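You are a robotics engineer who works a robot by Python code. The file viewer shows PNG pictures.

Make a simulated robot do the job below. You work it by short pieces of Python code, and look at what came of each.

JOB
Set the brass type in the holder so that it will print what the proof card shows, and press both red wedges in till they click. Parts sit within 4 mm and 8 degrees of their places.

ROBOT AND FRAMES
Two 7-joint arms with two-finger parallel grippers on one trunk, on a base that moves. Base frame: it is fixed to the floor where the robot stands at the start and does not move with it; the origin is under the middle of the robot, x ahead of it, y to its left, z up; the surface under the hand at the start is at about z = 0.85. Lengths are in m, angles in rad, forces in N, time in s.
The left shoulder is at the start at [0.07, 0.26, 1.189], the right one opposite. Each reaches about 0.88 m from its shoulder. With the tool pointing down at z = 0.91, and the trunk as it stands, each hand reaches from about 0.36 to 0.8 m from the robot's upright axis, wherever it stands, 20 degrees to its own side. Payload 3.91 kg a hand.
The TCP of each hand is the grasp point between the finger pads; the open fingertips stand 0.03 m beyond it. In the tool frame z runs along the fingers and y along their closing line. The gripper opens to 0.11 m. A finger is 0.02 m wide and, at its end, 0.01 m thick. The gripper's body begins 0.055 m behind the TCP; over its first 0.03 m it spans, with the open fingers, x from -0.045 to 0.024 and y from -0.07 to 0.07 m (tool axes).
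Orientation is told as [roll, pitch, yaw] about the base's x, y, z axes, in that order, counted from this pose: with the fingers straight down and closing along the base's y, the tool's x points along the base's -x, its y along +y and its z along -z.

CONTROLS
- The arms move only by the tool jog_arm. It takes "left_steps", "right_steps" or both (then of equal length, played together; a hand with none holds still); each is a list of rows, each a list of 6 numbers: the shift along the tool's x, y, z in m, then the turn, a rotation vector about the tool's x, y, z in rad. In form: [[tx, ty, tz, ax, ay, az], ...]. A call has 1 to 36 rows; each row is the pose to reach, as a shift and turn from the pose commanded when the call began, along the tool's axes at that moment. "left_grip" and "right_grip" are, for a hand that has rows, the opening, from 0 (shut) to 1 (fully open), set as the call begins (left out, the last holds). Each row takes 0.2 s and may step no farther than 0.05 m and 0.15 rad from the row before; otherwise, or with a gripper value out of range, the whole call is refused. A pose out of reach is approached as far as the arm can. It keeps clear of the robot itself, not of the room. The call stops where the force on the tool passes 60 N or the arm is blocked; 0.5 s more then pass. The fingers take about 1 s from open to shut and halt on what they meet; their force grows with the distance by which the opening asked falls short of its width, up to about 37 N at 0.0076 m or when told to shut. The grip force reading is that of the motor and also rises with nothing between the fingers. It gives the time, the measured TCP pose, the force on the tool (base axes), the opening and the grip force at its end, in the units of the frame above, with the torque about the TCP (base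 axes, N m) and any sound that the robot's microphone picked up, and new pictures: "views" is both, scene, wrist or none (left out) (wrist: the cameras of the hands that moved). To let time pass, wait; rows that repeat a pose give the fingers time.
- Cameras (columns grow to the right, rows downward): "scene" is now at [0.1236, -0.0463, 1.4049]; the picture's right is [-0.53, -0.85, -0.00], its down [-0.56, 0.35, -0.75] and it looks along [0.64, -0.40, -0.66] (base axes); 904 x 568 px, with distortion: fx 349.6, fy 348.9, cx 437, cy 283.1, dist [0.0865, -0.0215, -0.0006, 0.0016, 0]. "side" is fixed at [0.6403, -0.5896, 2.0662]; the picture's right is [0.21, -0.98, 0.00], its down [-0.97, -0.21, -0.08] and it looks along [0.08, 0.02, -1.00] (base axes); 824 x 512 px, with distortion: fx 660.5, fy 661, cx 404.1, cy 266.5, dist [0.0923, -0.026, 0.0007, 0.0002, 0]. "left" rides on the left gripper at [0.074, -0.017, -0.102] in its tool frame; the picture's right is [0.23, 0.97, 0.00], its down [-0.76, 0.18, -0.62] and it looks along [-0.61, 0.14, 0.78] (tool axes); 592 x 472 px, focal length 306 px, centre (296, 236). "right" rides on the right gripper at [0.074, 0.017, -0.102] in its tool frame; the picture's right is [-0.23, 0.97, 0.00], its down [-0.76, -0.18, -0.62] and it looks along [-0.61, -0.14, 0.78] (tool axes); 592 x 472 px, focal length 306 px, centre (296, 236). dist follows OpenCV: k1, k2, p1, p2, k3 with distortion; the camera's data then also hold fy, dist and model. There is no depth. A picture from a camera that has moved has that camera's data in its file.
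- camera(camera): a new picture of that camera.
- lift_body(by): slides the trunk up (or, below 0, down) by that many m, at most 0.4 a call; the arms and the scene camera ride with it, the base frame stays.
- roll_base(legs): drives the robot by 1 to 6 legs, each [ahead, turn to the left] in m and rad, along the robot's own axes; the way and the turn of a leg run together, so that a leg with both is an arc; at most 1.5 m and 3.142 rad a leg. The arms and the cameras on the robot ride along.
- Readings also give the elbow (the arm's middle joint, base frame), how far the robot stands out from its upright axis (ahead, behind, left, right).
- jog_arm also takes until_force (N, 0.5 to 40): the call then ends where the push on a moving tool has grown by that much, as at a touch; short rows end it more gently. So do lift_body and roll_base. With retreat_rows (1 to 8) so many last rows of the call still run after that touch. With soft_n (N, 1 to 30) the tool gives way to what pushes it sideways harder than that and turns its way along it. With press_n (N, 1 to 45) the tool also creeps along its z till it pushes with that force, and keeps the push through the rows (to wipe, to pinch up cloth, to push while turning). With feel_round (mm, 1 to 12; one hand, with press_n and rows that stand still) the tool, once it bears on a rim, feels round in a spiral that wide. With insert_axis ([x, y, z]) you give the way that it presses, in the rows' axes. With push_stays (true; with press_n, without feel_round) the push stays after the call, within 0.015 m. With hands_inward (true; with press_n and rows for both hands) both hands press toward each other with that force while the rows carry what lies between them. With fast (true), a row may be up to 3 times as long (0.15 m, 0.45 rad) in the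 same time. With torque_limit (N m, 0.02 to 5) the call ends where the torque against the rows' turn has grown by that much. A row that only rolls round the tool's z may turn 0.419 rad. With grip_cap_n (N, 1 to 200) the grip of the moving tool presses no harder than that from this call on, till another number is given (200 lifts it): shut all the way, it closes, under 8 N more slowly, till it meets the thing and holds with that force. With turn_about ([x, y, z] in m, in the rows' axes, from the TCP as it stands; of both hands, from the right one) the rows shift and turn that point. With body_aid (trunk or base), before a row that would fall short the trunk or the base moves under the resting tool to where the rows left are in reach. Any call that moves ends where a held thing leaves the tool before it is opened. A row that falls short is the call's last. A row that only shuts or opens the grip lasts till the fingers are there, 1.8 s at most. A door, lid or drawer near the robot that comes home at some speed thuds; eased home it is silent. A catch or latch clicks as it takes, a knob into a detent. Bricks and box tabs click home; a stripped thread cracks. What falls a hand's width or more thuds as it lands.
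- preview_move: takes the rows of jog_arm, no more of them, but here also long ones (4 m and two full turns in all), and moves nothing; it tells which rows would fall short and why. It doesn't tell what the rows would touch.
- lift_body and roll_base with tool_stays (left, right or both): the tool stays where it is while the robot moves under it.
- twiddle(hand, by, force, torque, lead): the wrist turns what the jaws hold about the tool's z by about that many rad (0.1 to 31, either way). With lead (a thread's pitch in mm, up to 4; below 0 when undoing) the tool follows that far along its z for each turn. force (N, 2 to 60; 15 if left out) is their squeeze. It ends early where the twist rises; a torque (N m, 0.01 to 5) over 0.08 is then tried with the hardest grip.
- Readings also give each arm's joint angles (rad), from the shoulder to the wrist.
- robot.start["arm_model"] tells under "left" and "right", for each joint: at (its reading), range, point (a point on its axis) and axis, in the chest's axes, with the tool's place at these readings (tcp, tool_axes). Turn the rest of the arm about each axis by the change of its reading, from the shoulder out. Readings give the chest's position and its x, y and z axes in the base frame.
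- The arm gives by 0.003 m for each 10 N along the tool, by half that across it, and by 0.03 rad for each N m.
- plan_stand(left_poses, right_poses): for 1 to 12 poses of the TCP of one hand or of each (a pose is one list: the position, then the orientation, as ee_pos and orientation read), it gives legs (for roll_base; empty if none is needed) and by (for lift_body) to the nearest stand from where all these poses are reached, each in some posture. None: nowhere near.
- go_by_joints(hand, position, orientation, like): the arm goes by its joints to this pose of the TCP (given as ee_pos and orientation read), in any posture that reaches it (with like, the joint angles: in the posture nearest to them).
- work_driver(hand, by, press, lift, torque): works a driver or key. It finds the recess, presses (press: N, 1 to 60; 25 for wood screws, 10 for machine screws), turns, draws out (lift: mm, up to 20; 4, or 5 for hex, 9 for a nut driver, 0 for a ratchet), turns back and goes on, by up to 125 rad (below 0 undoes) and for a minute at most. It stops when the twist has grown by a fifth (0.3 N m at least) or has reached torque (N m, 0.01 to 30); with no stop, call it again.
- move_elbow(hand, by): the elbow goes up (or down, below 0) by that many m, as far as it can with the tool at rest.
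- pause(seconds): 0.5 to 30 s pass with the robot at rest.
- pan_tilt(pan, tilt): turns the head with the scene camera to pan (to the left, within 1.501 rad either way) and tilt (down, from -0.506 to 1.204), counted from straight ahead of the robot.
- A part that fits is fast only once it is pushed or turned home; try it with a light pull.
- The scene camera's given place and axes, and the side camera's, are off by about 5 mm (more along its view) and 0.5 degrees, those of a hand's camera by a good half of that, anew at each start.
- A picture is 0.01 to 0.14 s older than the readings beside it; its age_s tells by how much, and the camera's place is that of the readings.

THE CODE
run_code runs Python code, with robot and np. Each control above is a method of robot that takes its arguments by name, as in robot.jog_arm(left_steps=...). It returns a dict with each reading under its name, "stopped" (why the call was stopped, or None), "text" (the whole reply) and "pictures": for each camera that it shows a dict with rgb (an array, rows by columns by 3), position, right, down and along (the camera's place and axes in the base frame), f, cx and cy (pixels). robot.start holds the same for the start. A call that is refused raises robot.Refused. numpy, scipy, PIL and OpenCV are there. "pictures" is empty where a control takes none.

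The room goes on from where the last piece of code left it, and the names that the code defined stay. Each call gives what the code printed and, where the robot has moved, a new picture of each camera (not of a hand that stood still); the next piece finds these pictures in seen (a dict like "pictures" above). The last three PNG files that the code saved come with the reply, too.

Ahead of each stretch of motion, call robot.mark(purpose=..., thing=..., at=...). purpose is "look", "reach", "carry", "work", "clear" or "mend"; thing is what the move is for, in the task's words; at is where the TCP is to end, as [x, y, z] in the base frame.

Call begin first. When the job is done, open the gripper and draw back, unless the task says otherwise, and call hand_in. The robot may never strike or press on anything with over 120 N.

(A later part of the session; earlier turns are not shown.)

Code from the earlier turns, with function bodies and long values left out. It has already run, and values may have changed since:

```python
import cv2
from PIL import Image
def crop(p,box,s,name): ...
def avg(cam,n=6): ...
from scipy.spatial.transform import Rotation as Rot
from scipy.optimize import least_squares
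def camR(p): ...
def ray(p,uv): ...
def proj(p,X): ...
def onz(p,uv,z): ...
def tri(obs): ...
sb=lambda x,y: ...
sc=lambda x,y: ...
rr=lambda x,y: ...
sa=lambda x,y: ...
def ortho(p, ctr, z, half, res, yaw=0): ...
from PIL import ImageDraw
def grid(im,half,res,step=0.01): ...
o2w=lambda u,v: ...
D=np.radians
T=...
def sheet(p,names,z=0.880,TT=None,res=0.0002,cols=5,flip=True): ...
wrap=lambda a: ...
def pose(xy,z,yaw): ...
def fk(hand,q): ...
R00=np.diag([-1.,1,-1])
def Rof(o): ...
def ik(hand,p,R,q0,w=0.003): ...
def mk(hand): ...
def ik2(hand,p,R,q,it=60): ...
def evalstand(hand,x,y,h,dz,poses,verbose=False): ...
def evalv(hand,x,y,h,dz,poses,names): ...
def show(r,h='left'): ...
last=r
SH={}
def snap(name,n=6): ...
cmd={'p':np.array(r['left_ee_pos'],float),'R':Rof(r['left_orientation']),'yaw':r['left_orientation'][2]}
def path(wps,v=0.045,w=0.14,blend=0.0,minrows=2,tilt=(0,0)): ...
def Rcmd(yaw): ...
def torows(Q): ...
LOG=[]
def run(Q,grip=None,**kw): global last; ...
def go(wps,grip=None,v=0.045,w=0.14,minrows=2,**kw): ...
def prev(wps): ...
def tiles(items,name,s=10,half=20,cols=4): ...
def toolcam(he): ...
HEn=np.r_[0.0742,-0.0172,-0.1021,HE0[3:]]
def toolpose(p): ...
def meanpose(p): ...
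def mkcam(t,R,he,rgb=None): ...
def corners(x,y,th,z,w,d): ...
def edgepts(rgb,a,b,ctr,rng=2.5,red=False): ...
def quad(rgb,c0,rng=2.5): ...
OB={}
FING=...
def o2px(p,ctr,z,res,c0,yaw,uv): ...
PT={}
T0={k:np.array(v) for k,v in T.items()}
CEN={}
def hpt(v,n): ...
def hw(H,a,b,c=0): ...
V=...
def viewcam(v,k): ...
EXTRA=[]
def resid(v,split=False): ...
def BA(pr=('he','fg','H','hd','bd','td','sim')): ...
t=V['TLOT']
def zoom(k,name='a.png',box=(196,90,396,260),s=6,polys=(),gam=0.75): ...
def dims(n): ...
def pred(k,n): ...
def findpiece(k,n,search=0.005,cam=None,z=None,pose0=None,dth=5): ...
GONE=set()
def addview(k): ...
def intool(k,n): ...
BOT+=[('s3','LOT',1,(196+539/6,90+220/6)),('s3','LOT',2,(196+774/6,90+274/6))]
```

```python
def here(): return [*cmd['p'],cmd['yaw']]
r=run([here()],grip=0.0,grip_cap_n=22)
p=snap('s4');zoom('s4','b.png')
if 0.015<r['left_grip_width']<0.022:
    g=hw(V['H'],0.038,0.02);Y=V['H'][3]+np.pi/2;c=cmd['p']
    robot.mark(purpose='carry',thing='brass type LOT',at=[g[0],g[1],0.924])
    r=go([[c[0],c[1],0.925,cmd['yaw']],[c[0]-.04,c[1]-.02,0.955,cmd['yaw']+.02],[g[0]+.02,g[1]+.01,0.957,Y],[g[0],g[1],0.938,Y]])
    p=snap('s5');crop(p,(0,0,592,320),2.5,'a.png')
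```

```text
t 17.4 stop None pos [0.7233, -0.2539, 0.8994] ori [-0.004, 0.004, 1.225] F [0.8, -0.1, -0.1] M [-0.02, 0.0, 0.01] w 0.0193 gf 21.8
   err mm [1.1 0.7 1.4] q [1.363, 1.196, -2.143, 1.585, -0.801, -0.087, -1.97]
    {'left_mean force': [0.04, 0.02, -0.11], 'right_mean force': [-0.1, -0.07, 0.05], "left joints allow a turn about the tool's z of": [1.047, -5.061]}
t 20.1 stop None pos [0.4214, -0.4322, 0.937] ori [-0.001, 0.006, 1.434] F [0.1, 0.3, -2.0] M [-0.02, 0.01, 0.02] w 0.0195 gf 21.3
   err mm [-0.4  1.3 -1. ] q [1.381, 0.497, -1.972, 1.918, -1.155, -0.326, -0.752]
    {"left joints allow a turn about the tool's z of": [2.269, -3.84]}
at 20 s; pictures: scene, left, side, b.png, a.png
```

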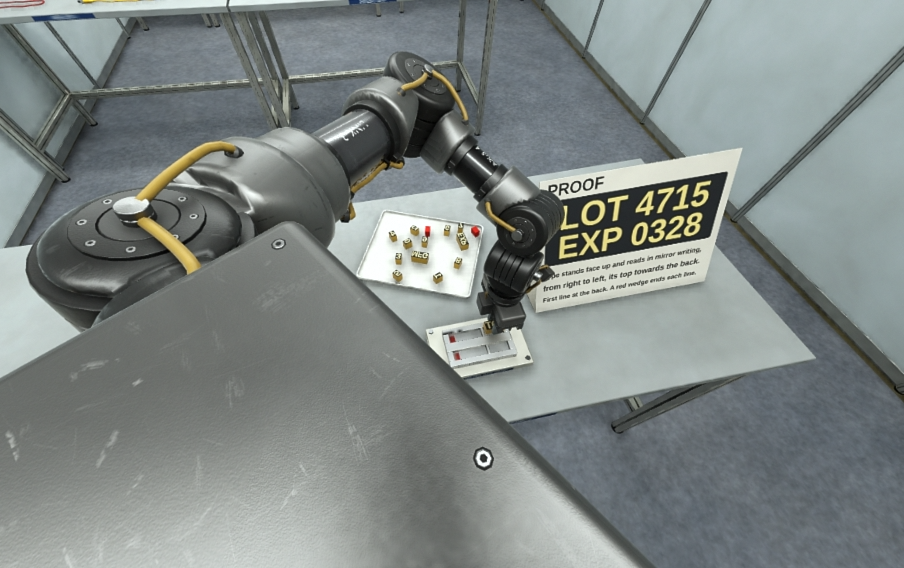

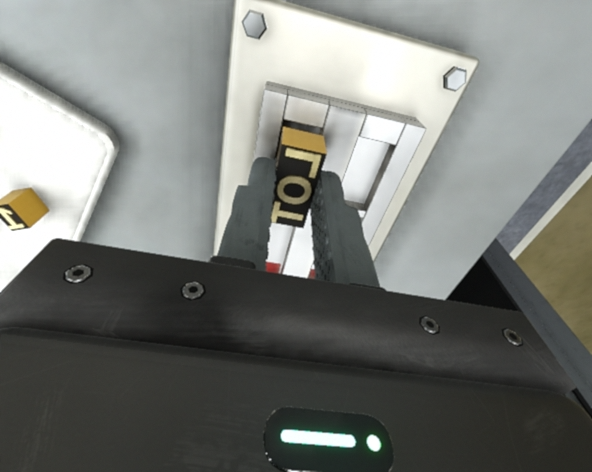

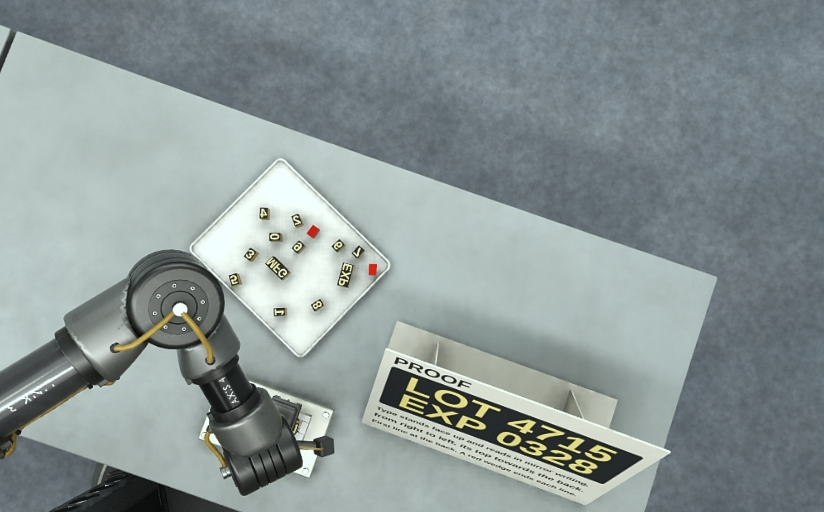

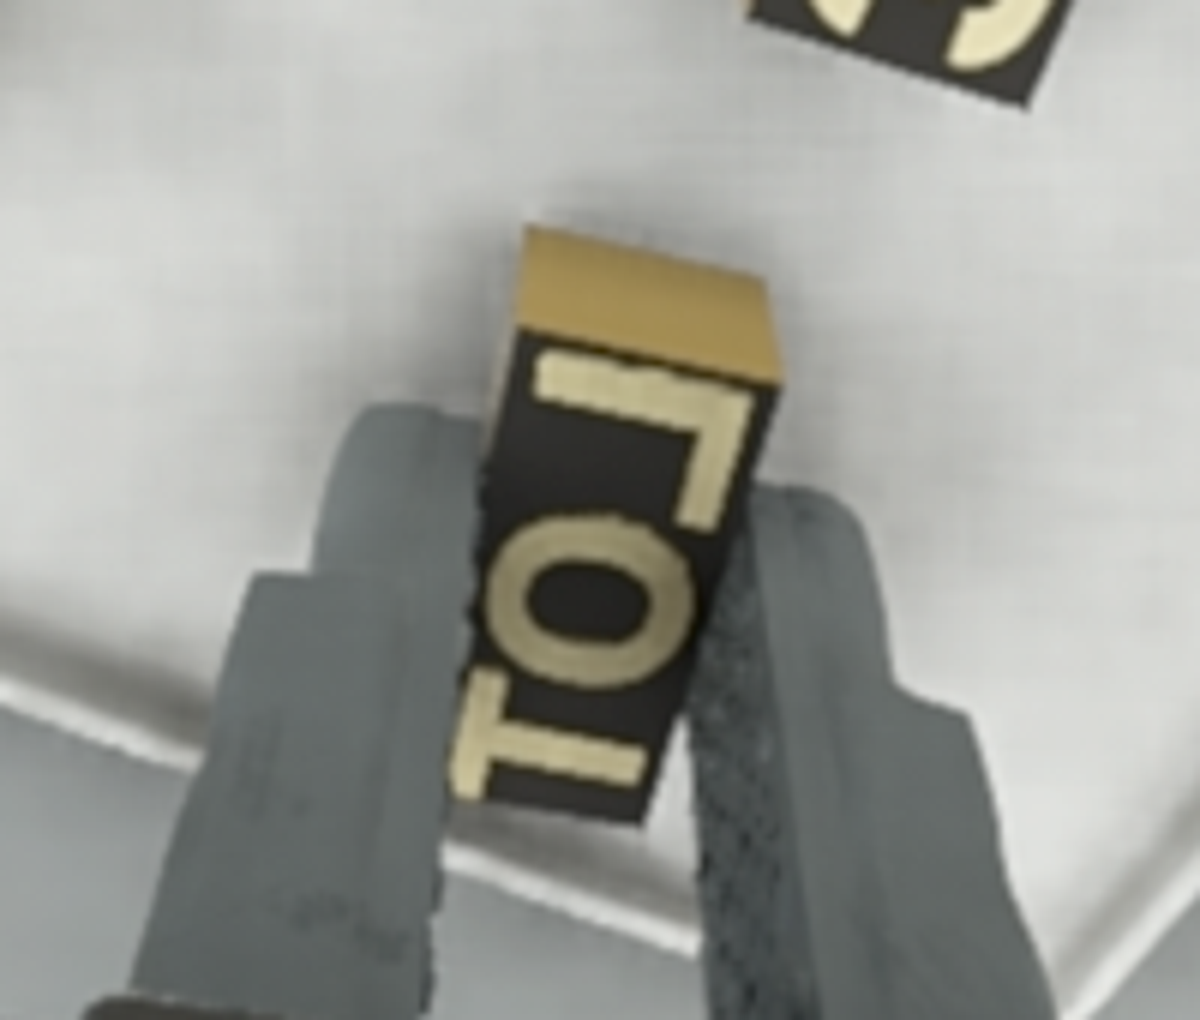

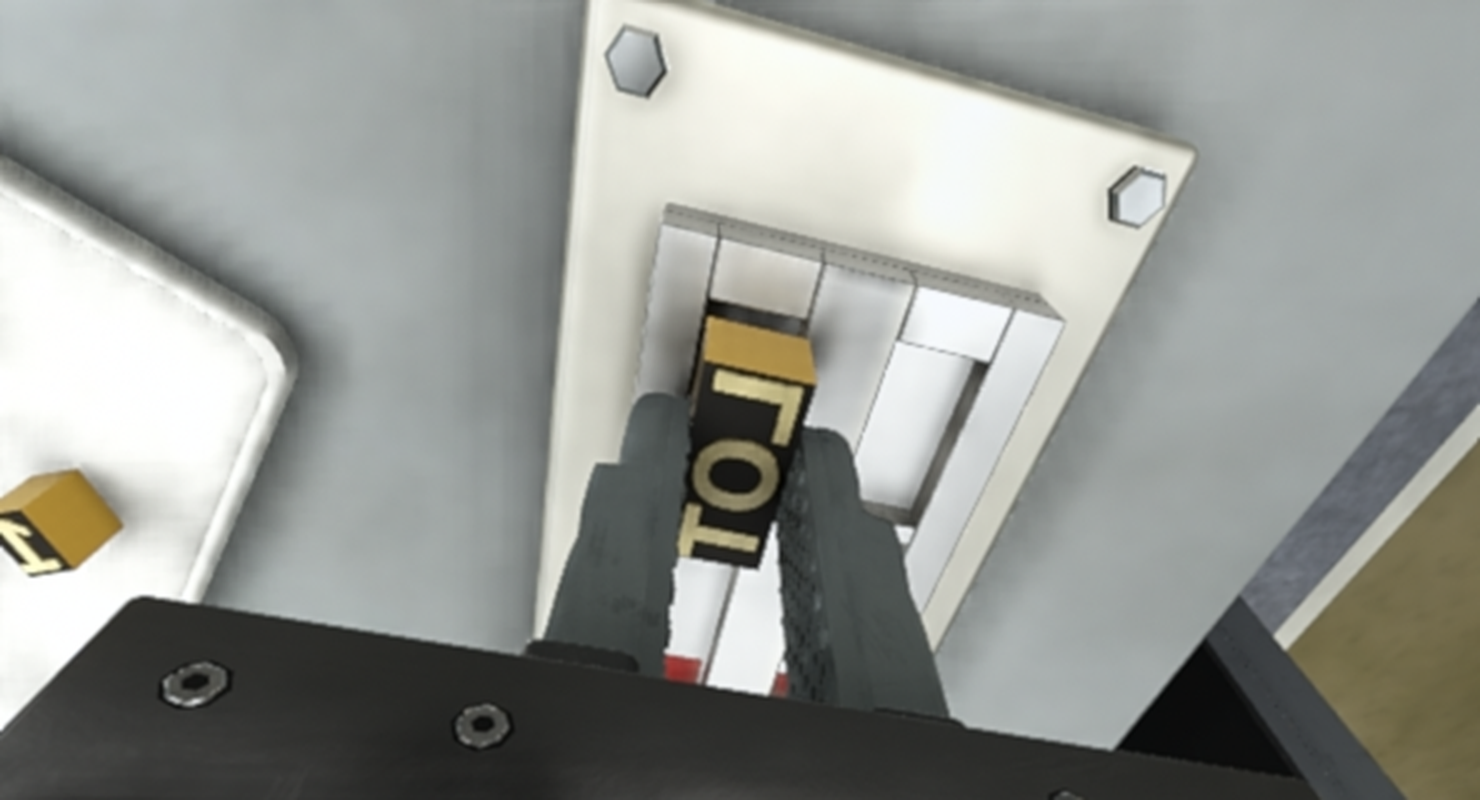

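```python
GONE.add('LOT')
def hortho(k,name,ctr=(0.03,0),half=(0.075,0.062),res=0.0001):
    c=hw(V['H'],*ctr);im=Image.fromarray(ortho(viewcam(V,k),c[:2],V['H'][2],half,res,V['H'][3]));d=ImageDraw.Draw(im)
    Lx,Ly,pi,sw,ex,m,n=V['hd']
    for a in (-Lx,-ex,m,n,ex,Lx):
        for b in (pi/2-sw/2,pi/2+sw/2,Ly):
            for s in(-1,1):
                x=(a-ctr[0]+half[0])/res;y=(half[1]-(s*b-ctr[1]))/res;d.ellipse([x-2,y-2,x+2,y+2],fill=(0,120,255))
    im.save(name)
    H=V['H'].copy();cam=viewcam(V,k)
    return lambda uv:o2px(cam,c[:2],H[2],res,(half[0]/res,half[1]/res),H[3],uv)
f5=hortho('s5','a.png')
zoom('s5','b.png',box=(240,70,440,240))
```

```text
at 20 s; pictures: a.png, b.png
```

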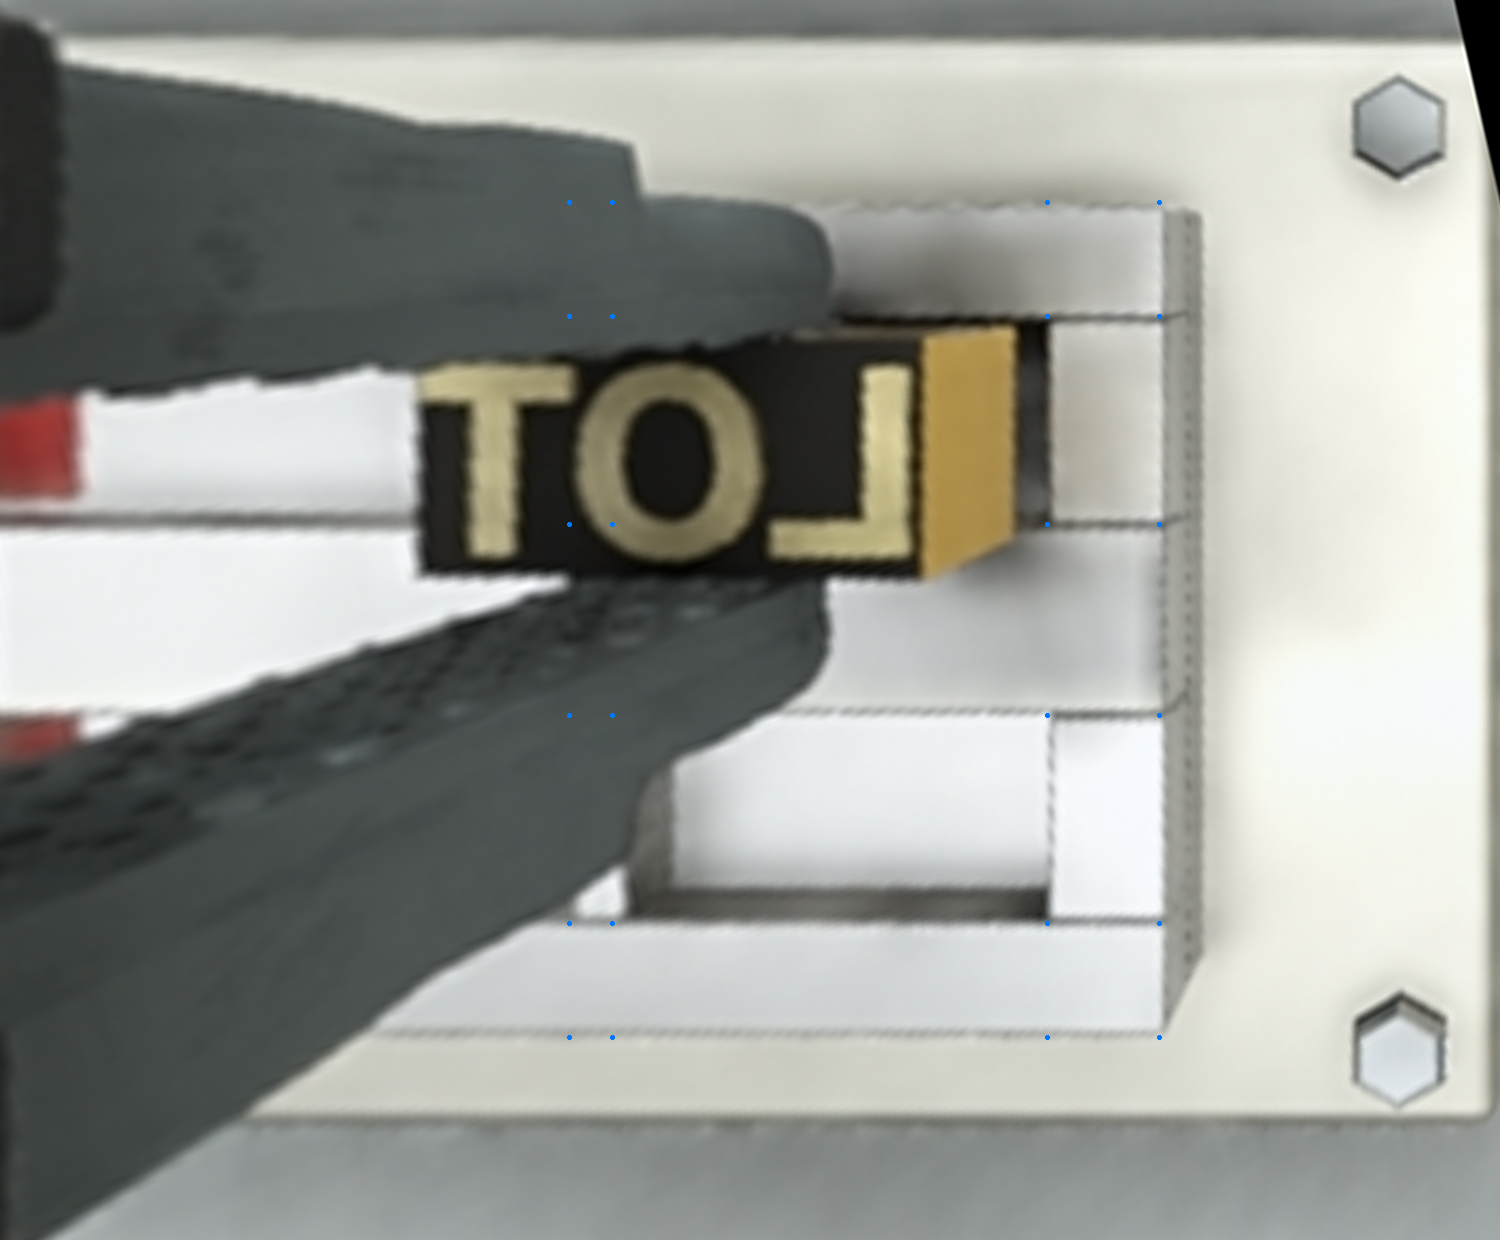

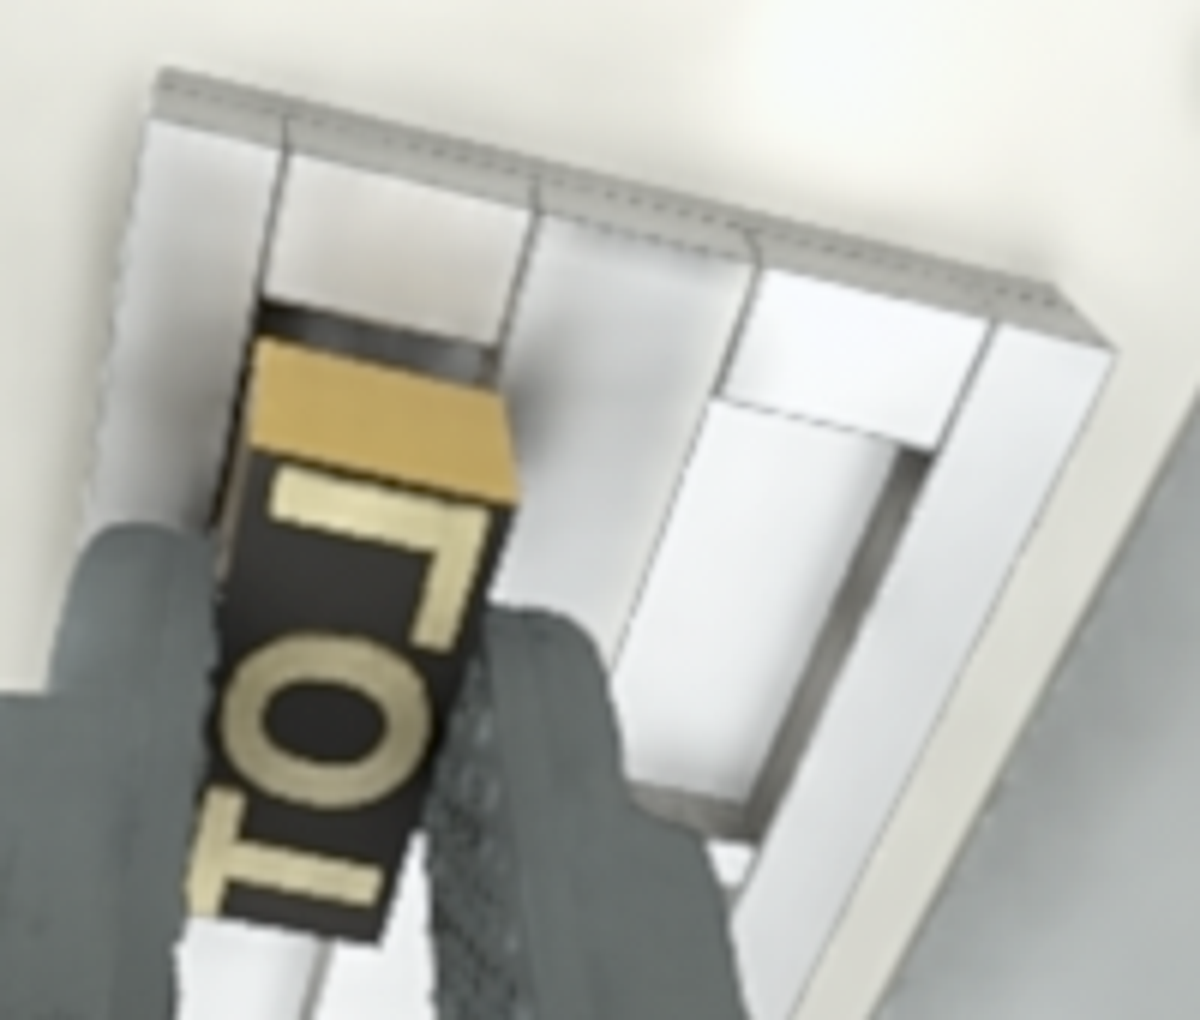

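```python
for n,q in zip(['HBR','HFR','HbR1','HbR0','HfR1','HfR0','HfN0','HfM0','boltBR','boltFR'],f5([(1164,206),(1165,1033),(1050,317),(1050,524),(1051,714),(1051,921),(627,921),(577,921),(1399,122),(1400,1058)])):PT['s5',n]=q
q,ns,sc_,dv=findpiece('s5','1');print(q,ns,sc_,dv)
EXTRA.append(lambda v:[(v['hd'][2]-0.04)/0.0002,(v['td'][2]-v['td'][1]-0.028)/0.0002])
BA()
def toH(X):
    H=V['H'];d=np.atleast_2d(X)-H[:3];th=H[3];return np.c_[d[:,0]*np.sin(th)-d[:,1]*np.cos(th),d[:,0]*np.cos(th)+d[:,1]*np.sin(th),d[:,2]]
def viewpose(k):
    t,R=SH[k]['mp'];d=V.get('v'+k,np.zeros(6));return t+d[:3],cv2.Rodrigues(d[3:].copy())[0]@R
def boxpts(x,w,d,h):
    # tool frame: +x = right of the glyph, -y = its top
    L=np.array([[a*w/2,-b*d/2,z] for z in(0,h) for a,b in [(-1,1),(1,1),(1,-1),(-1,-1)]]);return L@cv2.Rodrigues(np.array(x[3:6]))[0].T+x[:3]
def fitheld(obs,w,d,h=None,sh=0.0002):
    tc=toolcam(V['he']);h=h or V['td'][4];ix=list(obs);Q=np.array([obs[i] for i in ix])
    s=least_squares(lambda x:np.r_[((proj(tc,boxpts(x,w,d,x[6])[ix])-Q)/.25).ravel(),x[3]/.005,x[4]/.015,x[5]/.008,x[1]/.0004,(x[6]-h)/sh],[0,0,.023,0,0,0,h],x_scale='jac')
    print('held',(s.x[:3]*1000).round(2),np.degrees(s.x[3:6]).round(2),'h',round(s.x[6]*1000,2),'rms',np.sqrt(np.mean(s.fun**2)).round(2));return s.x
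def report(k,x,w,d):
    t,R=viewpose(k);B=toH(boxpts(x,w,d,x[6])@R.T+t);c=B[4:].mean(0);e=B[5]+B[6]-B[4]-B[7]
    yaw=np.arctan2(e[1],e[0]);print('bottom centre',(c*1000).round(2),'top centre',(B[:4].mean(0)*1000).round(2),'yaw deg',np.degrees(yaw).round(2),'tcp',(toH(t)[0]*1000).round(2),'cmd',(toH(cmd['p'])[0]*1000).round(2));return c,yaw
pts=f5([(922,339),(922,579),(417,577),(1016,326),(1016,532)])
xh=fitheld(dict(zip([1,2,3,5,6],pts)),*dims('LOT'));report('s5',xh,*dims('LOT'))
print('target',(V['hd'][4]+V['hd'][6])/2,V['hd'][2]/2,V['vs5'],Rot.from_matrix(viewpose('s5')[1]@R00).as_euler('xyz'))
```

```text
[[-10.1797 207.1623]
 [  8.0875 203.96  ]
 [ 30.317  228.7202]
 [ 12.9157 231.3475]] [3, 21, 1, 4] 14.058925 1.485747254705375
he [ 0.0724 -0.0161 -0.1032 -0.574  -0.4531  1.2884] +- [0.0004 0.0003 0.0011 0.0024 0.0023 0.0017]
fg [0.0098 0.0301 0.0008] +- [0.0001 0.001  0.0002]
H [ 0.407  -0.3931  0.8869 -0.1314] +- [0.0005 0.0005 0.0013 0.0021]
hd [0.0712 0.0417 0.04   0.0208 0.0598 0.0121 0.0171] +- [0.0003 0.0002 0.0001 0.0002 0.0002 0.0003 0.0003]
bd [ 0.0938  0.0511 -0.0135] +- [0.0003 0.0002 0.0004]
td [0.876  0.0138 0.0417 0.0197 0.0208] +- [0.0013 0.0001 0.0002 0.0001 0.0004]
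sim [-0.003  -0.0038 -0.0005  0.0026] +- [0.0006 0.0006 0.004  0.0033]
{'he': 0.54, 'fgp': 0.25, 'fing': 0.44, 'view': 0.29, 'ob': 0.37, 'bot': 0.79, 'cen': 0.63, 'pt': 0.53, 'side': 0.33, 'x0': 0.59, 'x1': 0.35}
held [ 0.5  -0.33 22.07] [ 0.3   0.72 -0.09] h 21.01 rms 0.71
bottom centre [38.44 19.98  8.23] top centre [38.03 19.85 29.23] yaw deg -0.15 tcp [37.39 19.51 51.29] cmd [38.05 19.99 51.09]
target 0.03848352209226456 0.019982907701360207 [ 0.0001 -0.      0.0002  0.      0.0002 -0.0003] [-0.0007  0.0067  1.4353]
at 20 s; pictures: none, as the robot has not moved
```

```python
def hmove(da,db,dz,dyaw=0):
    th=V['H'][3];return [*(cmd['p']+[da*np.sin(th)+db*np.cos(th),-da*np.cos(th)+db*np.sin(th),dz]),cmd['yaw']+dyaw]
r=go([hmove(0.0001,0,-0.0065,0.002)],v=0.004)
p=snap('s6');f6=hortho('s6','a.png')
```

```text
t 21.1 stop None pos [0.4237, -0.4327, 0.9312] ori [-0.001, 0.006, 1.434] F [0.5, -0.3, -2.2] M [-0.02, -0.03, -0.01] w 0.0195 gf 21.6
   err mm [ 1.9  0.9 -0.3] q [1.367, 0.499, -1.974, 1.902, -1.143, -0.333, -0.77]
    {"left joints allow a turn about the tool's z of": [2.269, -3.84]}
at 21 s; pictures: scene, left, side, a.png
```

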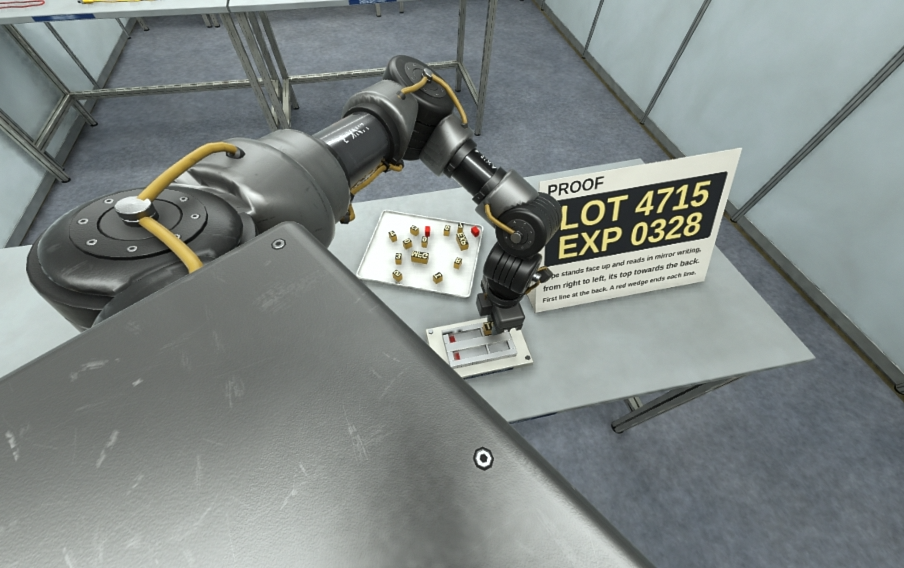

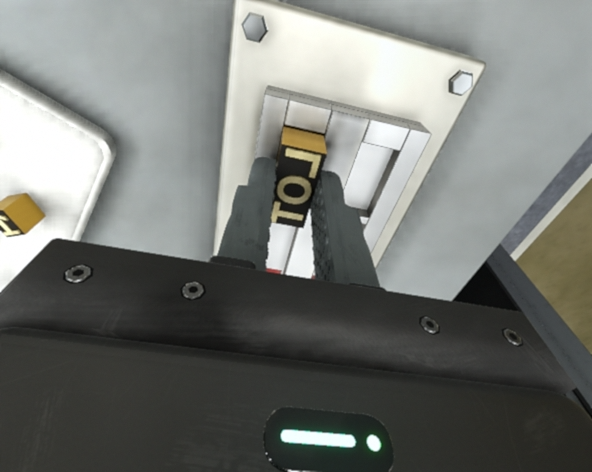

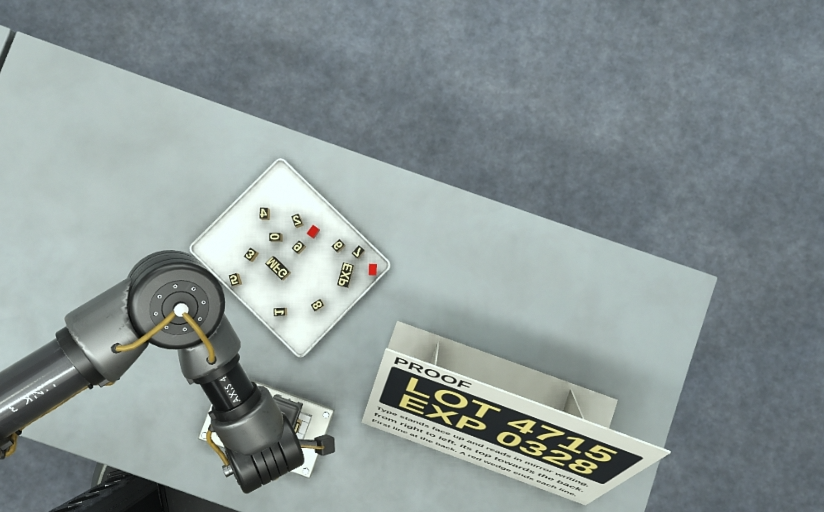

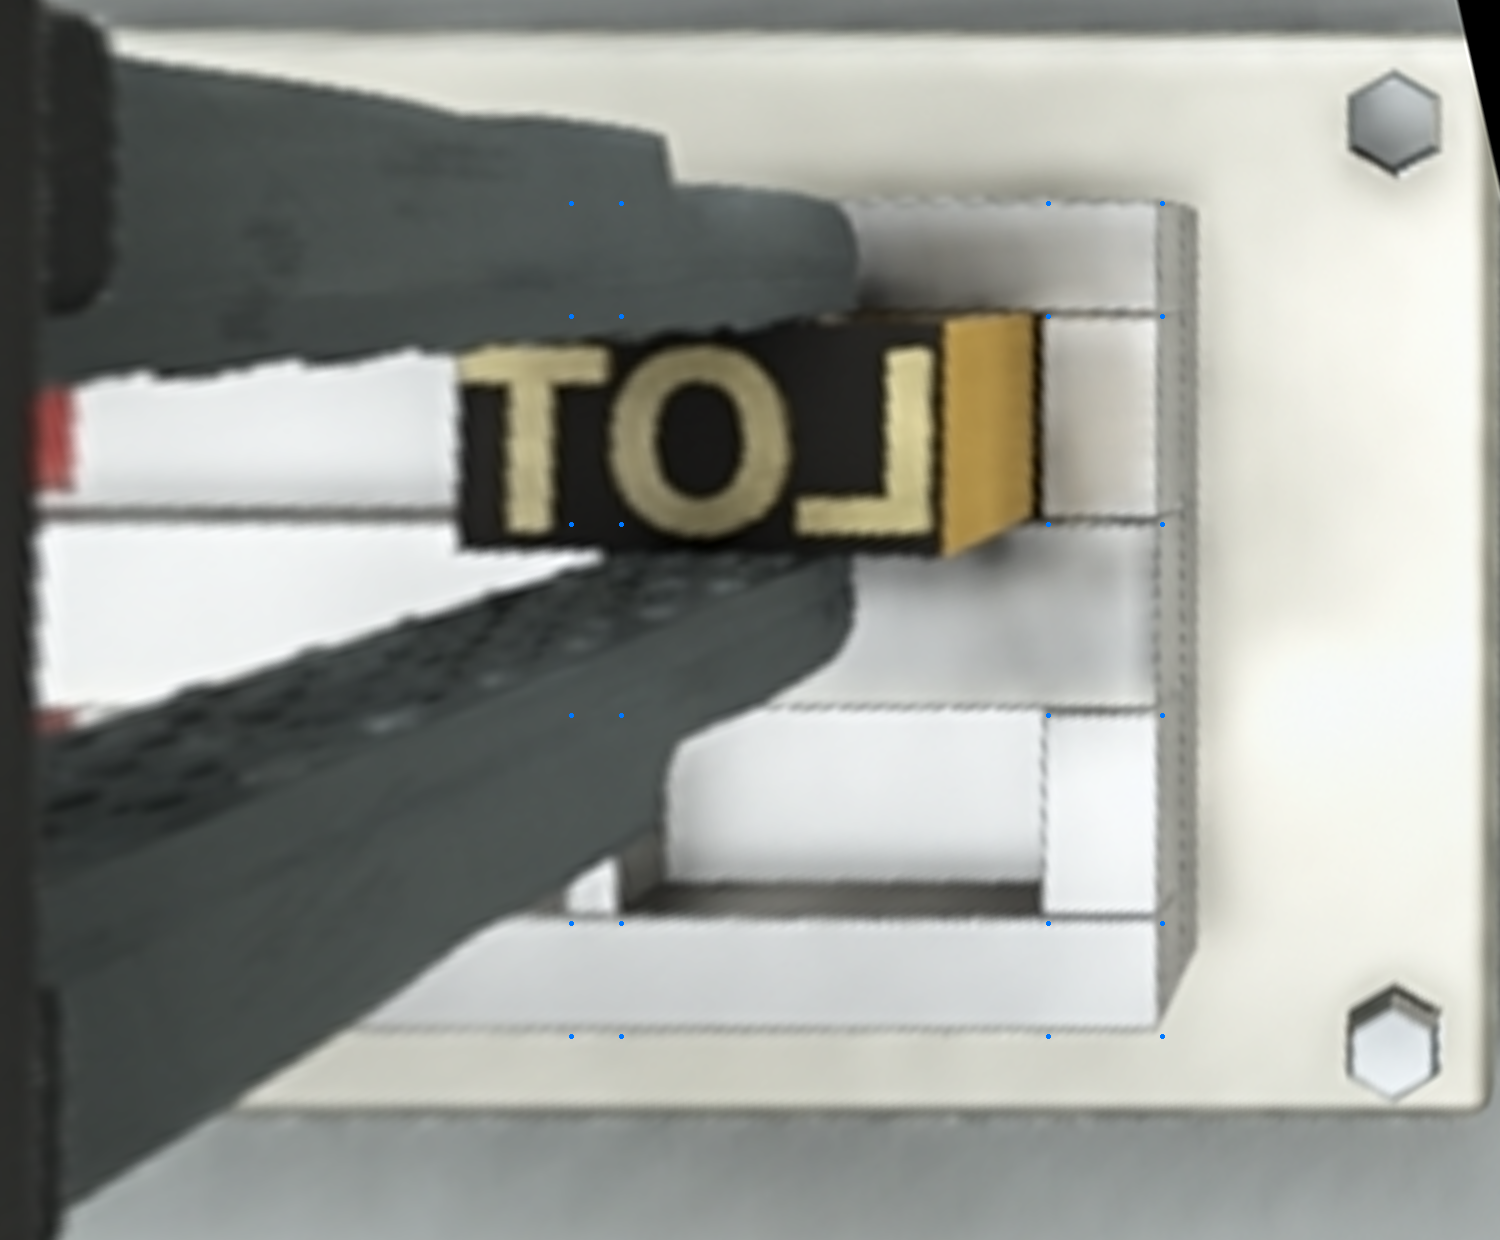

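```python
for n,q in zip(['HBR','HFR','HbR1','HbR0','HfR1','HfR0','HfN0','HfM0','boltBR','boltFR'],f6([(1158,201),(1159,1028),(1043,314),(1043,520),(1044,711),(1044,916),(617,916),(567,916),(1394,117),(1394,1052)])):PT['s6',n]=q
BA(('H','hd'));report('s6',xh,*dims('LOT'))
def patch(cam,n,half,res=0.0001,X=None):
    X=hpt(V,n) if X is None else X;im=ortho(cam,X[:2],X[2],half,res,V['H'][3]).astype(np.float32).mean(2);im=np.log(im+20)
    return im-cv2.GaussianBlur(im,(0,0),9)
def locate(k,names=None,verbose=True,thr=0.7):
    V.pop('v'+k,None);obs={}
    cam=viewcam(V,k);tk=SH[k]['mp'][0]
    for n in names or sorted({n for kk,n in PT if kk not in('s0','s1')}):
        refs=sorted([kk for kk,m in PT if m==n and kk not in('s0','s1',k)],key=lambda kk:np.linalg.norm(SH[kk]['mp'][0]-tk))[:2];best=None
        u=proj(cam,hpt(V,n))[0]
        if u[1]<12 or u[1]>265:continue
        for kk in refs:
            hf=0.0055 if n[0]=='b' else 0.003;cr=viewcam(V,kk)
            tp=patch(cr,n,hf+.002,X=onz(cr,PT[kk,n],hpt(V,n)[2])[0])[20:-20,20:-20];im=patch(cam,n,hf+.003)
            s=cv2.matchTemplate(im,tp,cv2.TM_CCOEFF_NORMED);j,i=np.unravel_index(s.argmax(),s.shape)
            if best is None or s.max()>best[0]:best=(s.max(),i-30,30-j)
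        if best and best[0]>thr and max(abs(best[1]),abs(best[2]))<30:
            a=toH(hpt(V,n))[0];obs[n]=proj(cam,hw(V['H'],a[0]+best[1]*1e-4,a[1]+best[2]*1e-4,a[2]))[0]
        if verbose and best:print(n,np.round(best,2).tolist(),end='; ')
    X=np.array([hpt(V,n) for n in obs]);Q=np.array(list(obs.values()))
    def f(d): return np.r_[((proj(viewcam({'he':V['he'],'v'+k:d},k),X)-Q)/.3).ravel(),d/np.r_[[.0007]*3,[.001]*3]]
    s=least_squares(f,np.zeros(6),x_scale=1e-3,loss='soft_l1');V['v'+k]=s.x
    print('\n',k,'n',len(obs),'d',(s.x*1000).round(2),'rms px',(.3*np.sqrt(np.mean(s.fun[:-6]**2))).round(2));return obs
o=locate('s6');report('s6',xh,*dims('LOT'))
```

```text
H [ 0.4071 -0.3929  0.8866 -0.1313] +- [0.0004 0.0005 0.0012 0.0019]
hd [0.0713 0.0416 0.0399 0.0207 0.0599 0.0121 0.0171] +- [0.0002 0.0002 0.0001 0.0001 0.0002 0.0003 0.0003]
{'he': 0.56, 'fgp': 0.25, 'fing': 0.42, 'view': 0.33, 'ob': 0.37, 'bot': 0.8, 'cen': 0.63, 'pt': 0.52, 'side': 0.33, 'x0': 0.54, 'x1': 0.41}
bottom centre [38.95 20.84  2.31] top centre [38.55 20.7  23.32] yaw deg -0.21 tcp [37.91 20.33 45.38] cmd [38.36 19.88 44.85]
HBR [0.79, -4.0, 5.0]; HFR [0.97, -3.0, 5.0]; HbR0 [0.75, -6.0, 3.0]; HbR1 [0.71, -1.0, 6.0]; HfM0 [0.9, -3.0, 6.0]; HfN0 [0.93, -2.0, 4.0]; HfR0 [0.98, -3.0, 4.0]; HfR1 [0.96, -4.0, 5.0]; boltBR [0.97, -5.0, 4.0]; boltFR [0.94, -5.0, 5.0]; 
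 s6 n 10 d [-0.47 -0.37  0.17 -0.07  0.06 -0.19] rms px 0.23
bottom centre [38.88 20.68  2.15] top centre [38.48 20.53 23.15] yaw deg -0.22 tcp [37.84 20.16 45.21] cmd [38.36 19.88 44.85]
at 21 s; pictures: none, as the robot has not moved
```

```python
def sink(da,db,dyaw,dz,f=4,step=0.0015):
    n=int(np.ceil(dz/step));Q=[hmove(da,db,-0.0003,dyaw)]+[hmove(da,db,-dz*(i+1)/n,dyaw) for i in range(n)]
    tgt=Q[-1];r=run(Q,until_force=f);return r
r=sink(-0.0003,-0.0007,0.002,0.0115);print(r['text'])
p=snap('s7');o=locate('s7');report('s7',xh,*dims('LOT'));f7=hortho('s7','a.png')
```

```text
t 23.6 stop stopped in row 9 (left hand): the force on the tool changed by as much as was asked; the commanded pose now lies on the row's line, as far along as the tool got pos [0.4212, -0.4326, 0.9224] ori [-0.005, -0.002, 1.444] F [-0.6, 0.1, -1.7] M [-0.05, 0.07, -0.01] w 0.0195 gf 21.6
    {"left joints allow a turn about the tool's z of": [2.269, -3.84], 'stopped in row 9 (left hand)': "the force on the tool changed by as much as was asked; the commanded pose now lies on the row's line, as far along as the tool got"}
t: 23.6
left_ee_pos: [0.4212, -0.4326, 0.9224]
left_orientation: [-0.005, -0.002, 1.444]
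left_ft_force: [-0.6, 0.1, -1.7]
left_moment: [-0.05, 0.07, -0.01]
left_grip_width: 0.0195
left_grasp_force: 21.6
left_joint angles: [1.349, 0.489, -1.977, 1.874, -1.136, -0.337, -0.777]
left_elbow: [0.6036, -0.3264, 1.2879]
right_ee_pos: [-0.1963, -0.6401, 1.3272]
right_orientation: [0.0, 0.001, -1.141]
right_ft_force: [-0.3, -0.1, 0.6]
right_moment: [0.03, -0.02, 0.0]
right_grip_width: 0.1099
right_grasp_force: 0.2
right_joint angles: [-0.089, 2.299, 0.26, 2.211, -1.173, 0.637, 2.477]
right_elbow: [-0.3741, -0.4682, 1.6318]
left joints allow a turn about the tool's z of: [2.269, -3.84]
trunk travel left (down, up): [-0.889, 0.051]
robot x, y, heading: [0.0631, -0.1307, -1.136]
stands out: [0.521, 0.284, 0.486, 0.621]
chest position: [0.06, -0.1326, 1.3783]
chest axes: [[0.4182, -0.9083, -0.0003], [0.9083, 0.4182, 0.0001], [0.0, -0.0003, 1.0]]
head pan, tilt: [0.801, 0.981]
stopped in row 9 (left hand): the force on the tool changed by as much as was asked; the commanded pose now lies on the row's line, as far along as the tool got
HBR [0.84, -4.0, -7.0]; HFR [0.97, -5.0, -11.0]; HbR0 [0.83, -5.0, -9.0]; HbR1 [0.9, -4.0, -4.0]; HfM0 [0.96, -8.0, -11.0]; HfN0 [0.98, -6.0, -11.0]; HfR0 [0.98, -5.0, -10.0]; HfR1 [0.96, -5.0, -9.0]; boltBR [0.97, -5.0, -6.0]; boltFR [0.95, -5.0, -10.0]; 
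 s7 n 10 d [ 0.67 -0.41 -0.54 -0.27 -0.11 -0.1 ] rms px 0.23
bottom centre [38.65 20.09 -7.1 ] top centre [38.42 19.9  13.9 ] yaw deg 0.33 tcp [37.96 19.49 35.97] cmd [37.48 19.14 35.75]
at 24 s; pictures: scene, left, side, a.png
```

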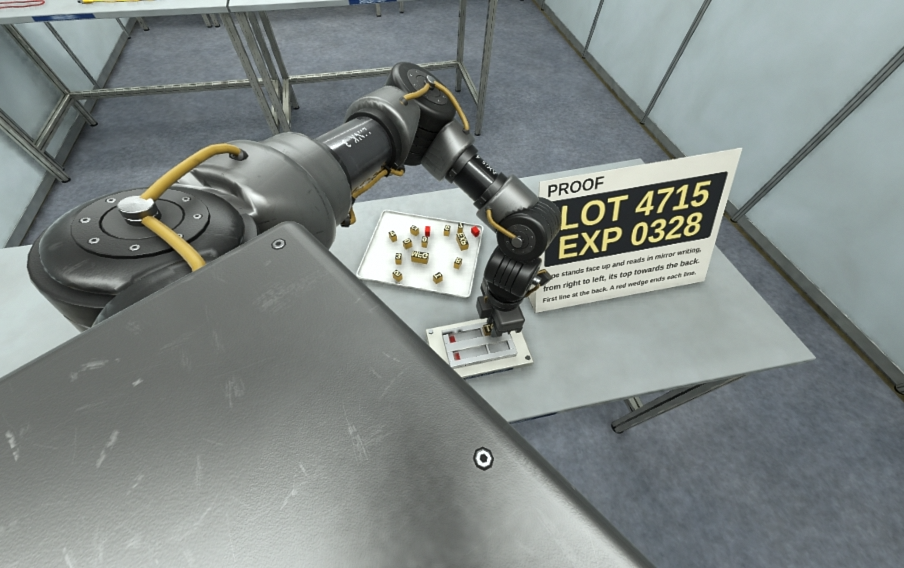

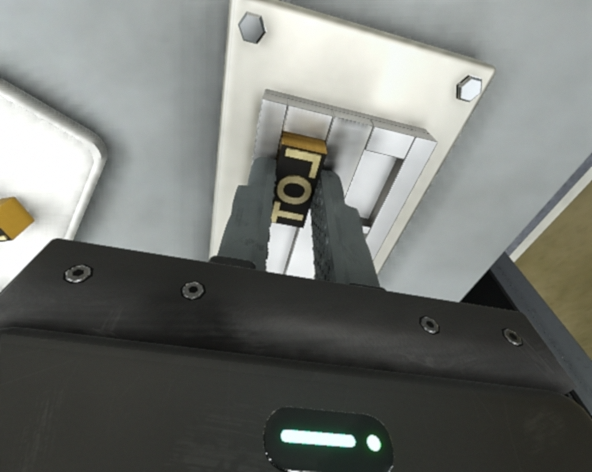

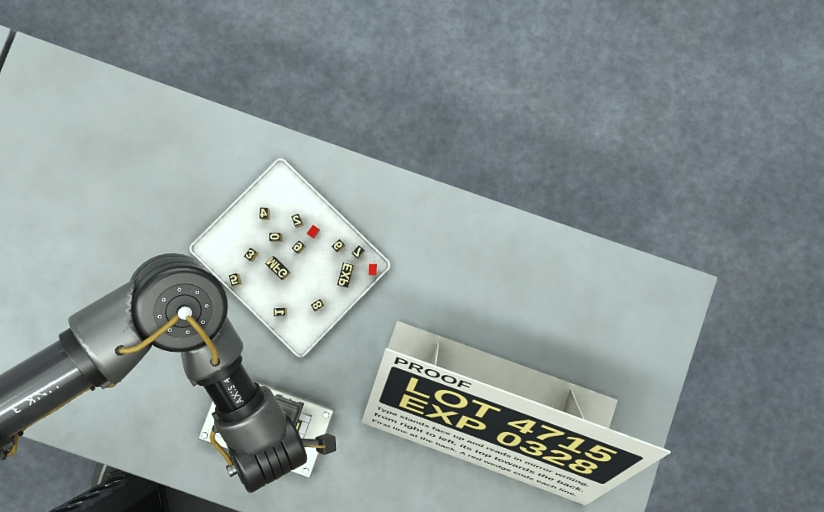

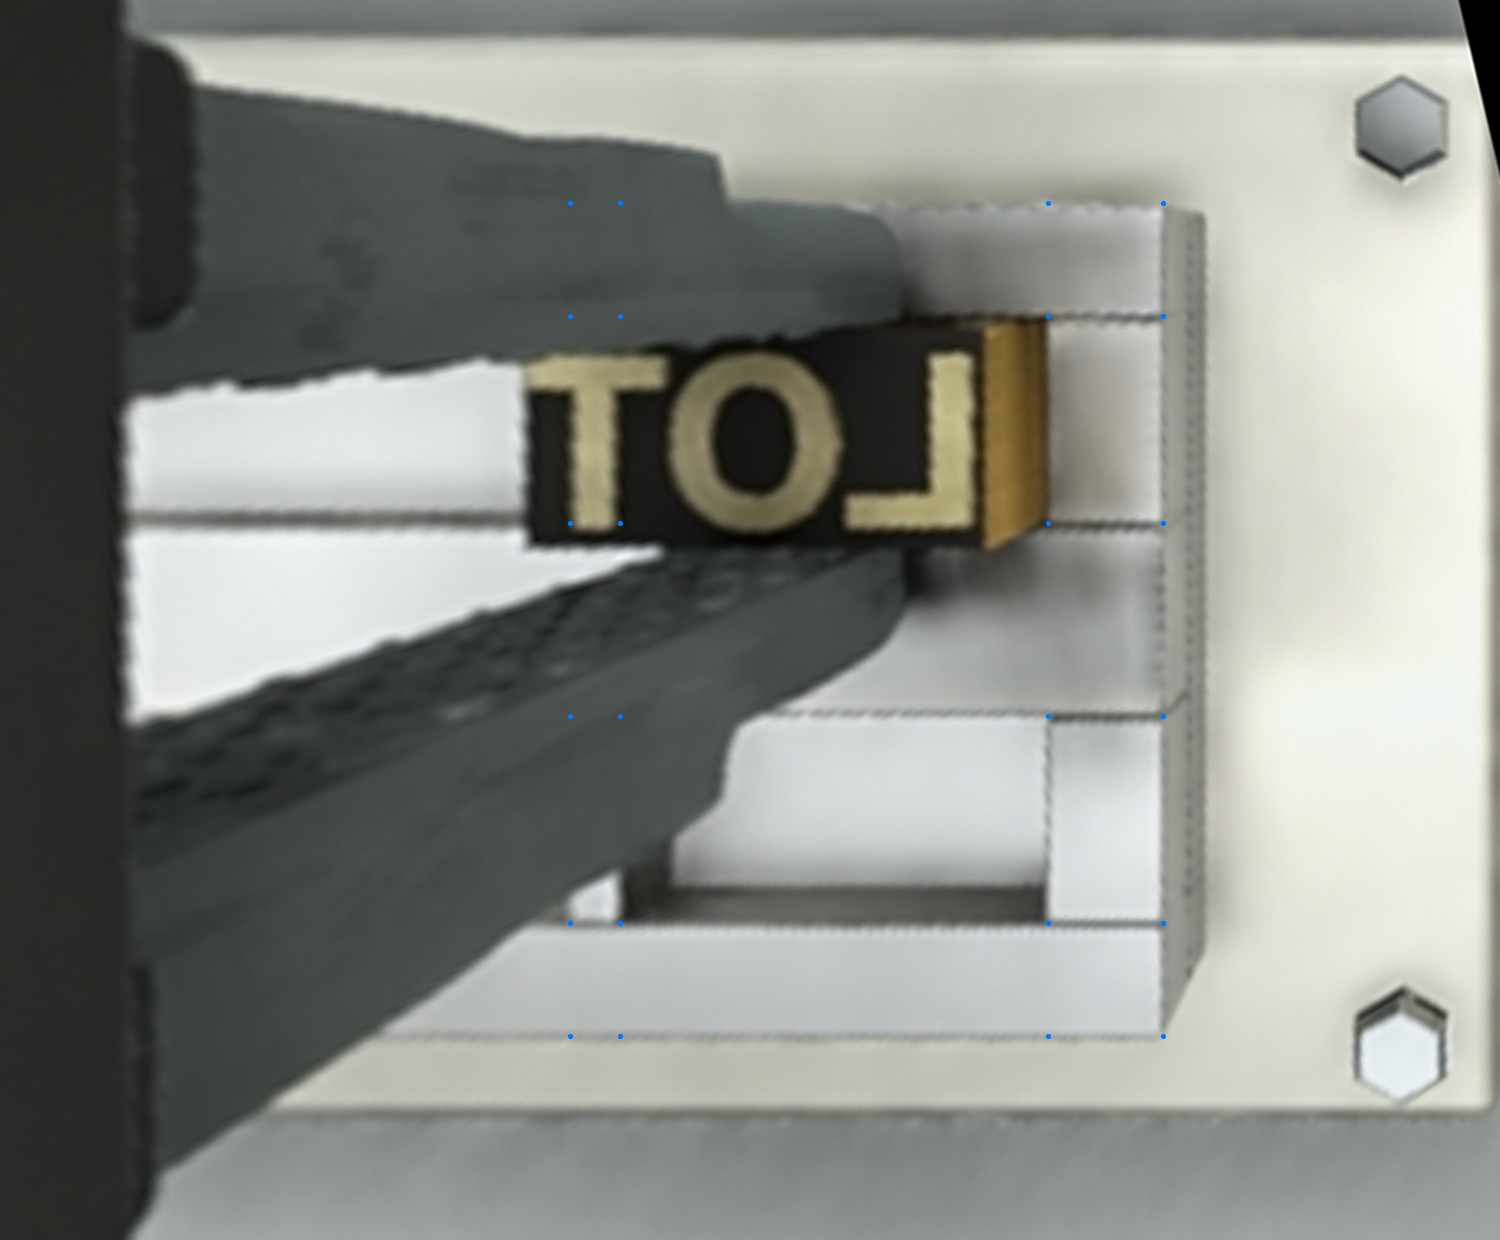

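```python
cmd['p']=hw(V['H'],0.03806,0.01918,0.0359)
for n,q in o.items():PT['s7',n]=q
import re
def run(Q,grip=None,**kw):
    global last
    Q=np.atleast_2d(np.array(Q,float))
    for i in range(0,len(Q),36):
        q=Q[i:i+36];a=dict(left_steps=torows(q),**kw);allq=np.vstack([here(),q])
        if grip is not None and i==0:a['left_grip']=float(grip/0.11)
        r=robot.jog_arm(**a);last=r;show(r);e=q[-1].copy();m=np.array(r['left_ee_pos'],float)
        if r['stopped']:
            j=int(re.search(r'row (\d+)',r['stopped']).group(1)) if re.search(r'row (\d+)',r['stopped']) else len(q)
            d=allq[j,:3]-allq[j-1,:3];e=allq[j].copy()
            if np.linalg.norm(d)>1e-6:d/=np.linalg.norm(d);e[:3]+=d*(d@(m-e[:3]))
        if 'press_n' in kw:e[2]=m[2]
        cmd['p']=e[:3];cmd['yaw']=e[3];cmd['R']=Rcmd(e[3])
        print('   err mm',((m-cmd['p'])*1000).round(1),'q',r['left_joint angles'])
        extra={k:v for k,v in r.items() if k not in robot.start and not k.startswith(('stopped','left joints','right'))}
        if extra:print('   ',extra)
        if r['stopped']:break
    LOG.append(r);return r
def show(r,h='left'):
    print('t',r['t'],'stop',r['stopped'] and r['stopped'][:110],'pos',r[h+'_ee_pos'],'ori',r[h+'_orientation'],'F',r[h+'_ft_force'],'M',r[h+'_moment'],'w',r[h+'_grip_width'],'gf',r[h+'_grasp_force'])
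def pdist(A_,B_):
    f=lambda P_,Q_:min(-cv2.pointPolygonTest((Q_*1000).astype(np.float32),tuple(float(x) for x in p*1000),True) for p in P_)
    return min(f(A_,B_),f(B_,A_))
def grasp(n,off,flip=False):
    x,y,th=V['T'+n];th=th+np.pi*flip;return np.array([x-off*np.sin(th),y+off*np.cos(th)]),th
def clear(n,off,op=0.030,flip=False):
    g,th=grasp(n,off,flip);out=[]
    for s in(-1,1):
        c=g+s*(op/2+.0055)*np.array([np.cos(th),np.sin(th)]);F=corners(*c,th,0,.021,.011)[:,:2]
        out+=[(round(pdist(F,corners(*V['T'+m],0,*dims(m))[:,:2]),1),m) for m in T0 if m!=n and m not in GONE]
    return sorted(out)[:2]
for n,off in [('EXP',0),('4',.001),('7',.004),('1',.004),('5',.004),('0',.001),('3',.004),('2',.004),('8',.004),('w1',.004),('w2',.004)]:print(n,clear(n,off),clear(n,off,flip=True))
```

```text
EXP [(14.0, 'w2'), (23.9, '7')] [(14.0, 'w2'), (23.9, '7')]
4 [(10.6, '0'), (38.6, '3')] [(10.5, '0'), (39.1, '3')]
7 [(-3.0, 'EXP'), (19.3, 'w2')] [(-0.8, 'EXP'), (13.0, 'b')]
1 [(30.6, '8'), (44.2, 'MFG')] [(31.1, '8'), (52.0, 'MFG')]
5 [(15.7, '3'), (44.7, '3')] [(22.7, '3'), (49.1, '3')]
0 [(11.1, 'a'), (12.1, '2')] [(9.7, 'a'), (13.2, '2')]
3 [(13.3, '0'), (15.6, '5')] [(15.0, '0'), (15.6, '5')]
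2 [(4.6, 'w1'), (10.7, 'a')] [(-0.2, 'w1'), (10.7, 'a')]
8 [(23.0, 'EXP'), (29.1, '1')] [(23.8, 'EXP'), (33.1, '1')]
w1 [(1.7, 'a'), (15.7, '2')] [(2.1, 'a'), (22.2, '2')]
w2 [(6.4, '7'), (21.5, 'EXP')] [(12.6, '7'), (29.0, 'EXP')]
at 24 s; pictures: none, as the robot has not moved
```

```python
OP=0.030;ZG=0.8972
def release(n):
    c=cmd['p'];robot.mark(purpose='clear',thing=n,at=[c[0],c[1],c[2]+0.022])
    return run([here()],grip=OP)
def label(n): return 'red wedge' if n[0]=='w' else 'brass type '+n
def reach(n,off,flip=False,z=None,lo=0.1):
    g,th=grasp(n,off,flip);psi=(th+np.pi/2-lo)%(2*np.pi)+lo;c=cmd['p'].copy();y0=cmd['yaw'];z=z or ZG
    robot.mark(purpose='reach',thing=label(n),at=[g[0],g[1],z])
    mid=(c[:2]+g)/2;mid[1]=max(mid[1],-0.42)
    Q1=path([[c[0],c[1],c[2]+0.018,y0],[*mid,0.962,(y0+psi)/2],[*g,0.922,psi]],v=0.04,w=0.135)
    Q1=np.vstack([[c[0],c[1],c[2]+0.006,y0],Q1])
    Q2=[[*g,zz,psi] for zz in (0.914,0.906,0.900) if zz>z+0.002]+[[*g,z,psi]]
    return run(np.vstack([Q1,Q2]))
r=release('brass type LOT')
if r['left_grip_width']>0.026:
    r=reach('EXP',0);p=snap('e1');addview('e1');crop(p,(0,0,592,320),2.5,'a.png')
```

```text
t 24.1 stop None pos [0.4229, -0.4324, 0.9233] ori [-0.005, -0.002, 1.444] F [-0.1, 0.6, 0.5] M [-0.02, 0.02, -0.01] w 0.0295 gf 0.2
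   err mm [1.7 0.8 0.8] q [1.347, 0.489, -1.977, 1.876, -1.136, -0.337, -0.777]
    {'left_mean force': [0.01, 0.02, -0.35]}
t 28.6 stop None pos [0.6958, -0.4731, 0.8979] ori [0.002, -0.002, 3.087] F [-0.4, -0.5, -0.2] M [0.0, 0.02, 0.01] w 0.0295 gf 0.0
   err mm [0.8 0.3 0.7] q [1.272, 0.663, -1.84, 0.983, -1.063, 0.047, -0.124]
e1 7 [30, 54, 33, 47] 56 0.5 True
e1 EXP [75, 23, 74, 18] 47 0.5 True
e1 a [47, 42, 26, 44] 44 0.6 True
e1 b [41, 50, 37, 54] 54 0.5 True
at 29 s; pictures: scene, left, side, a.png
```

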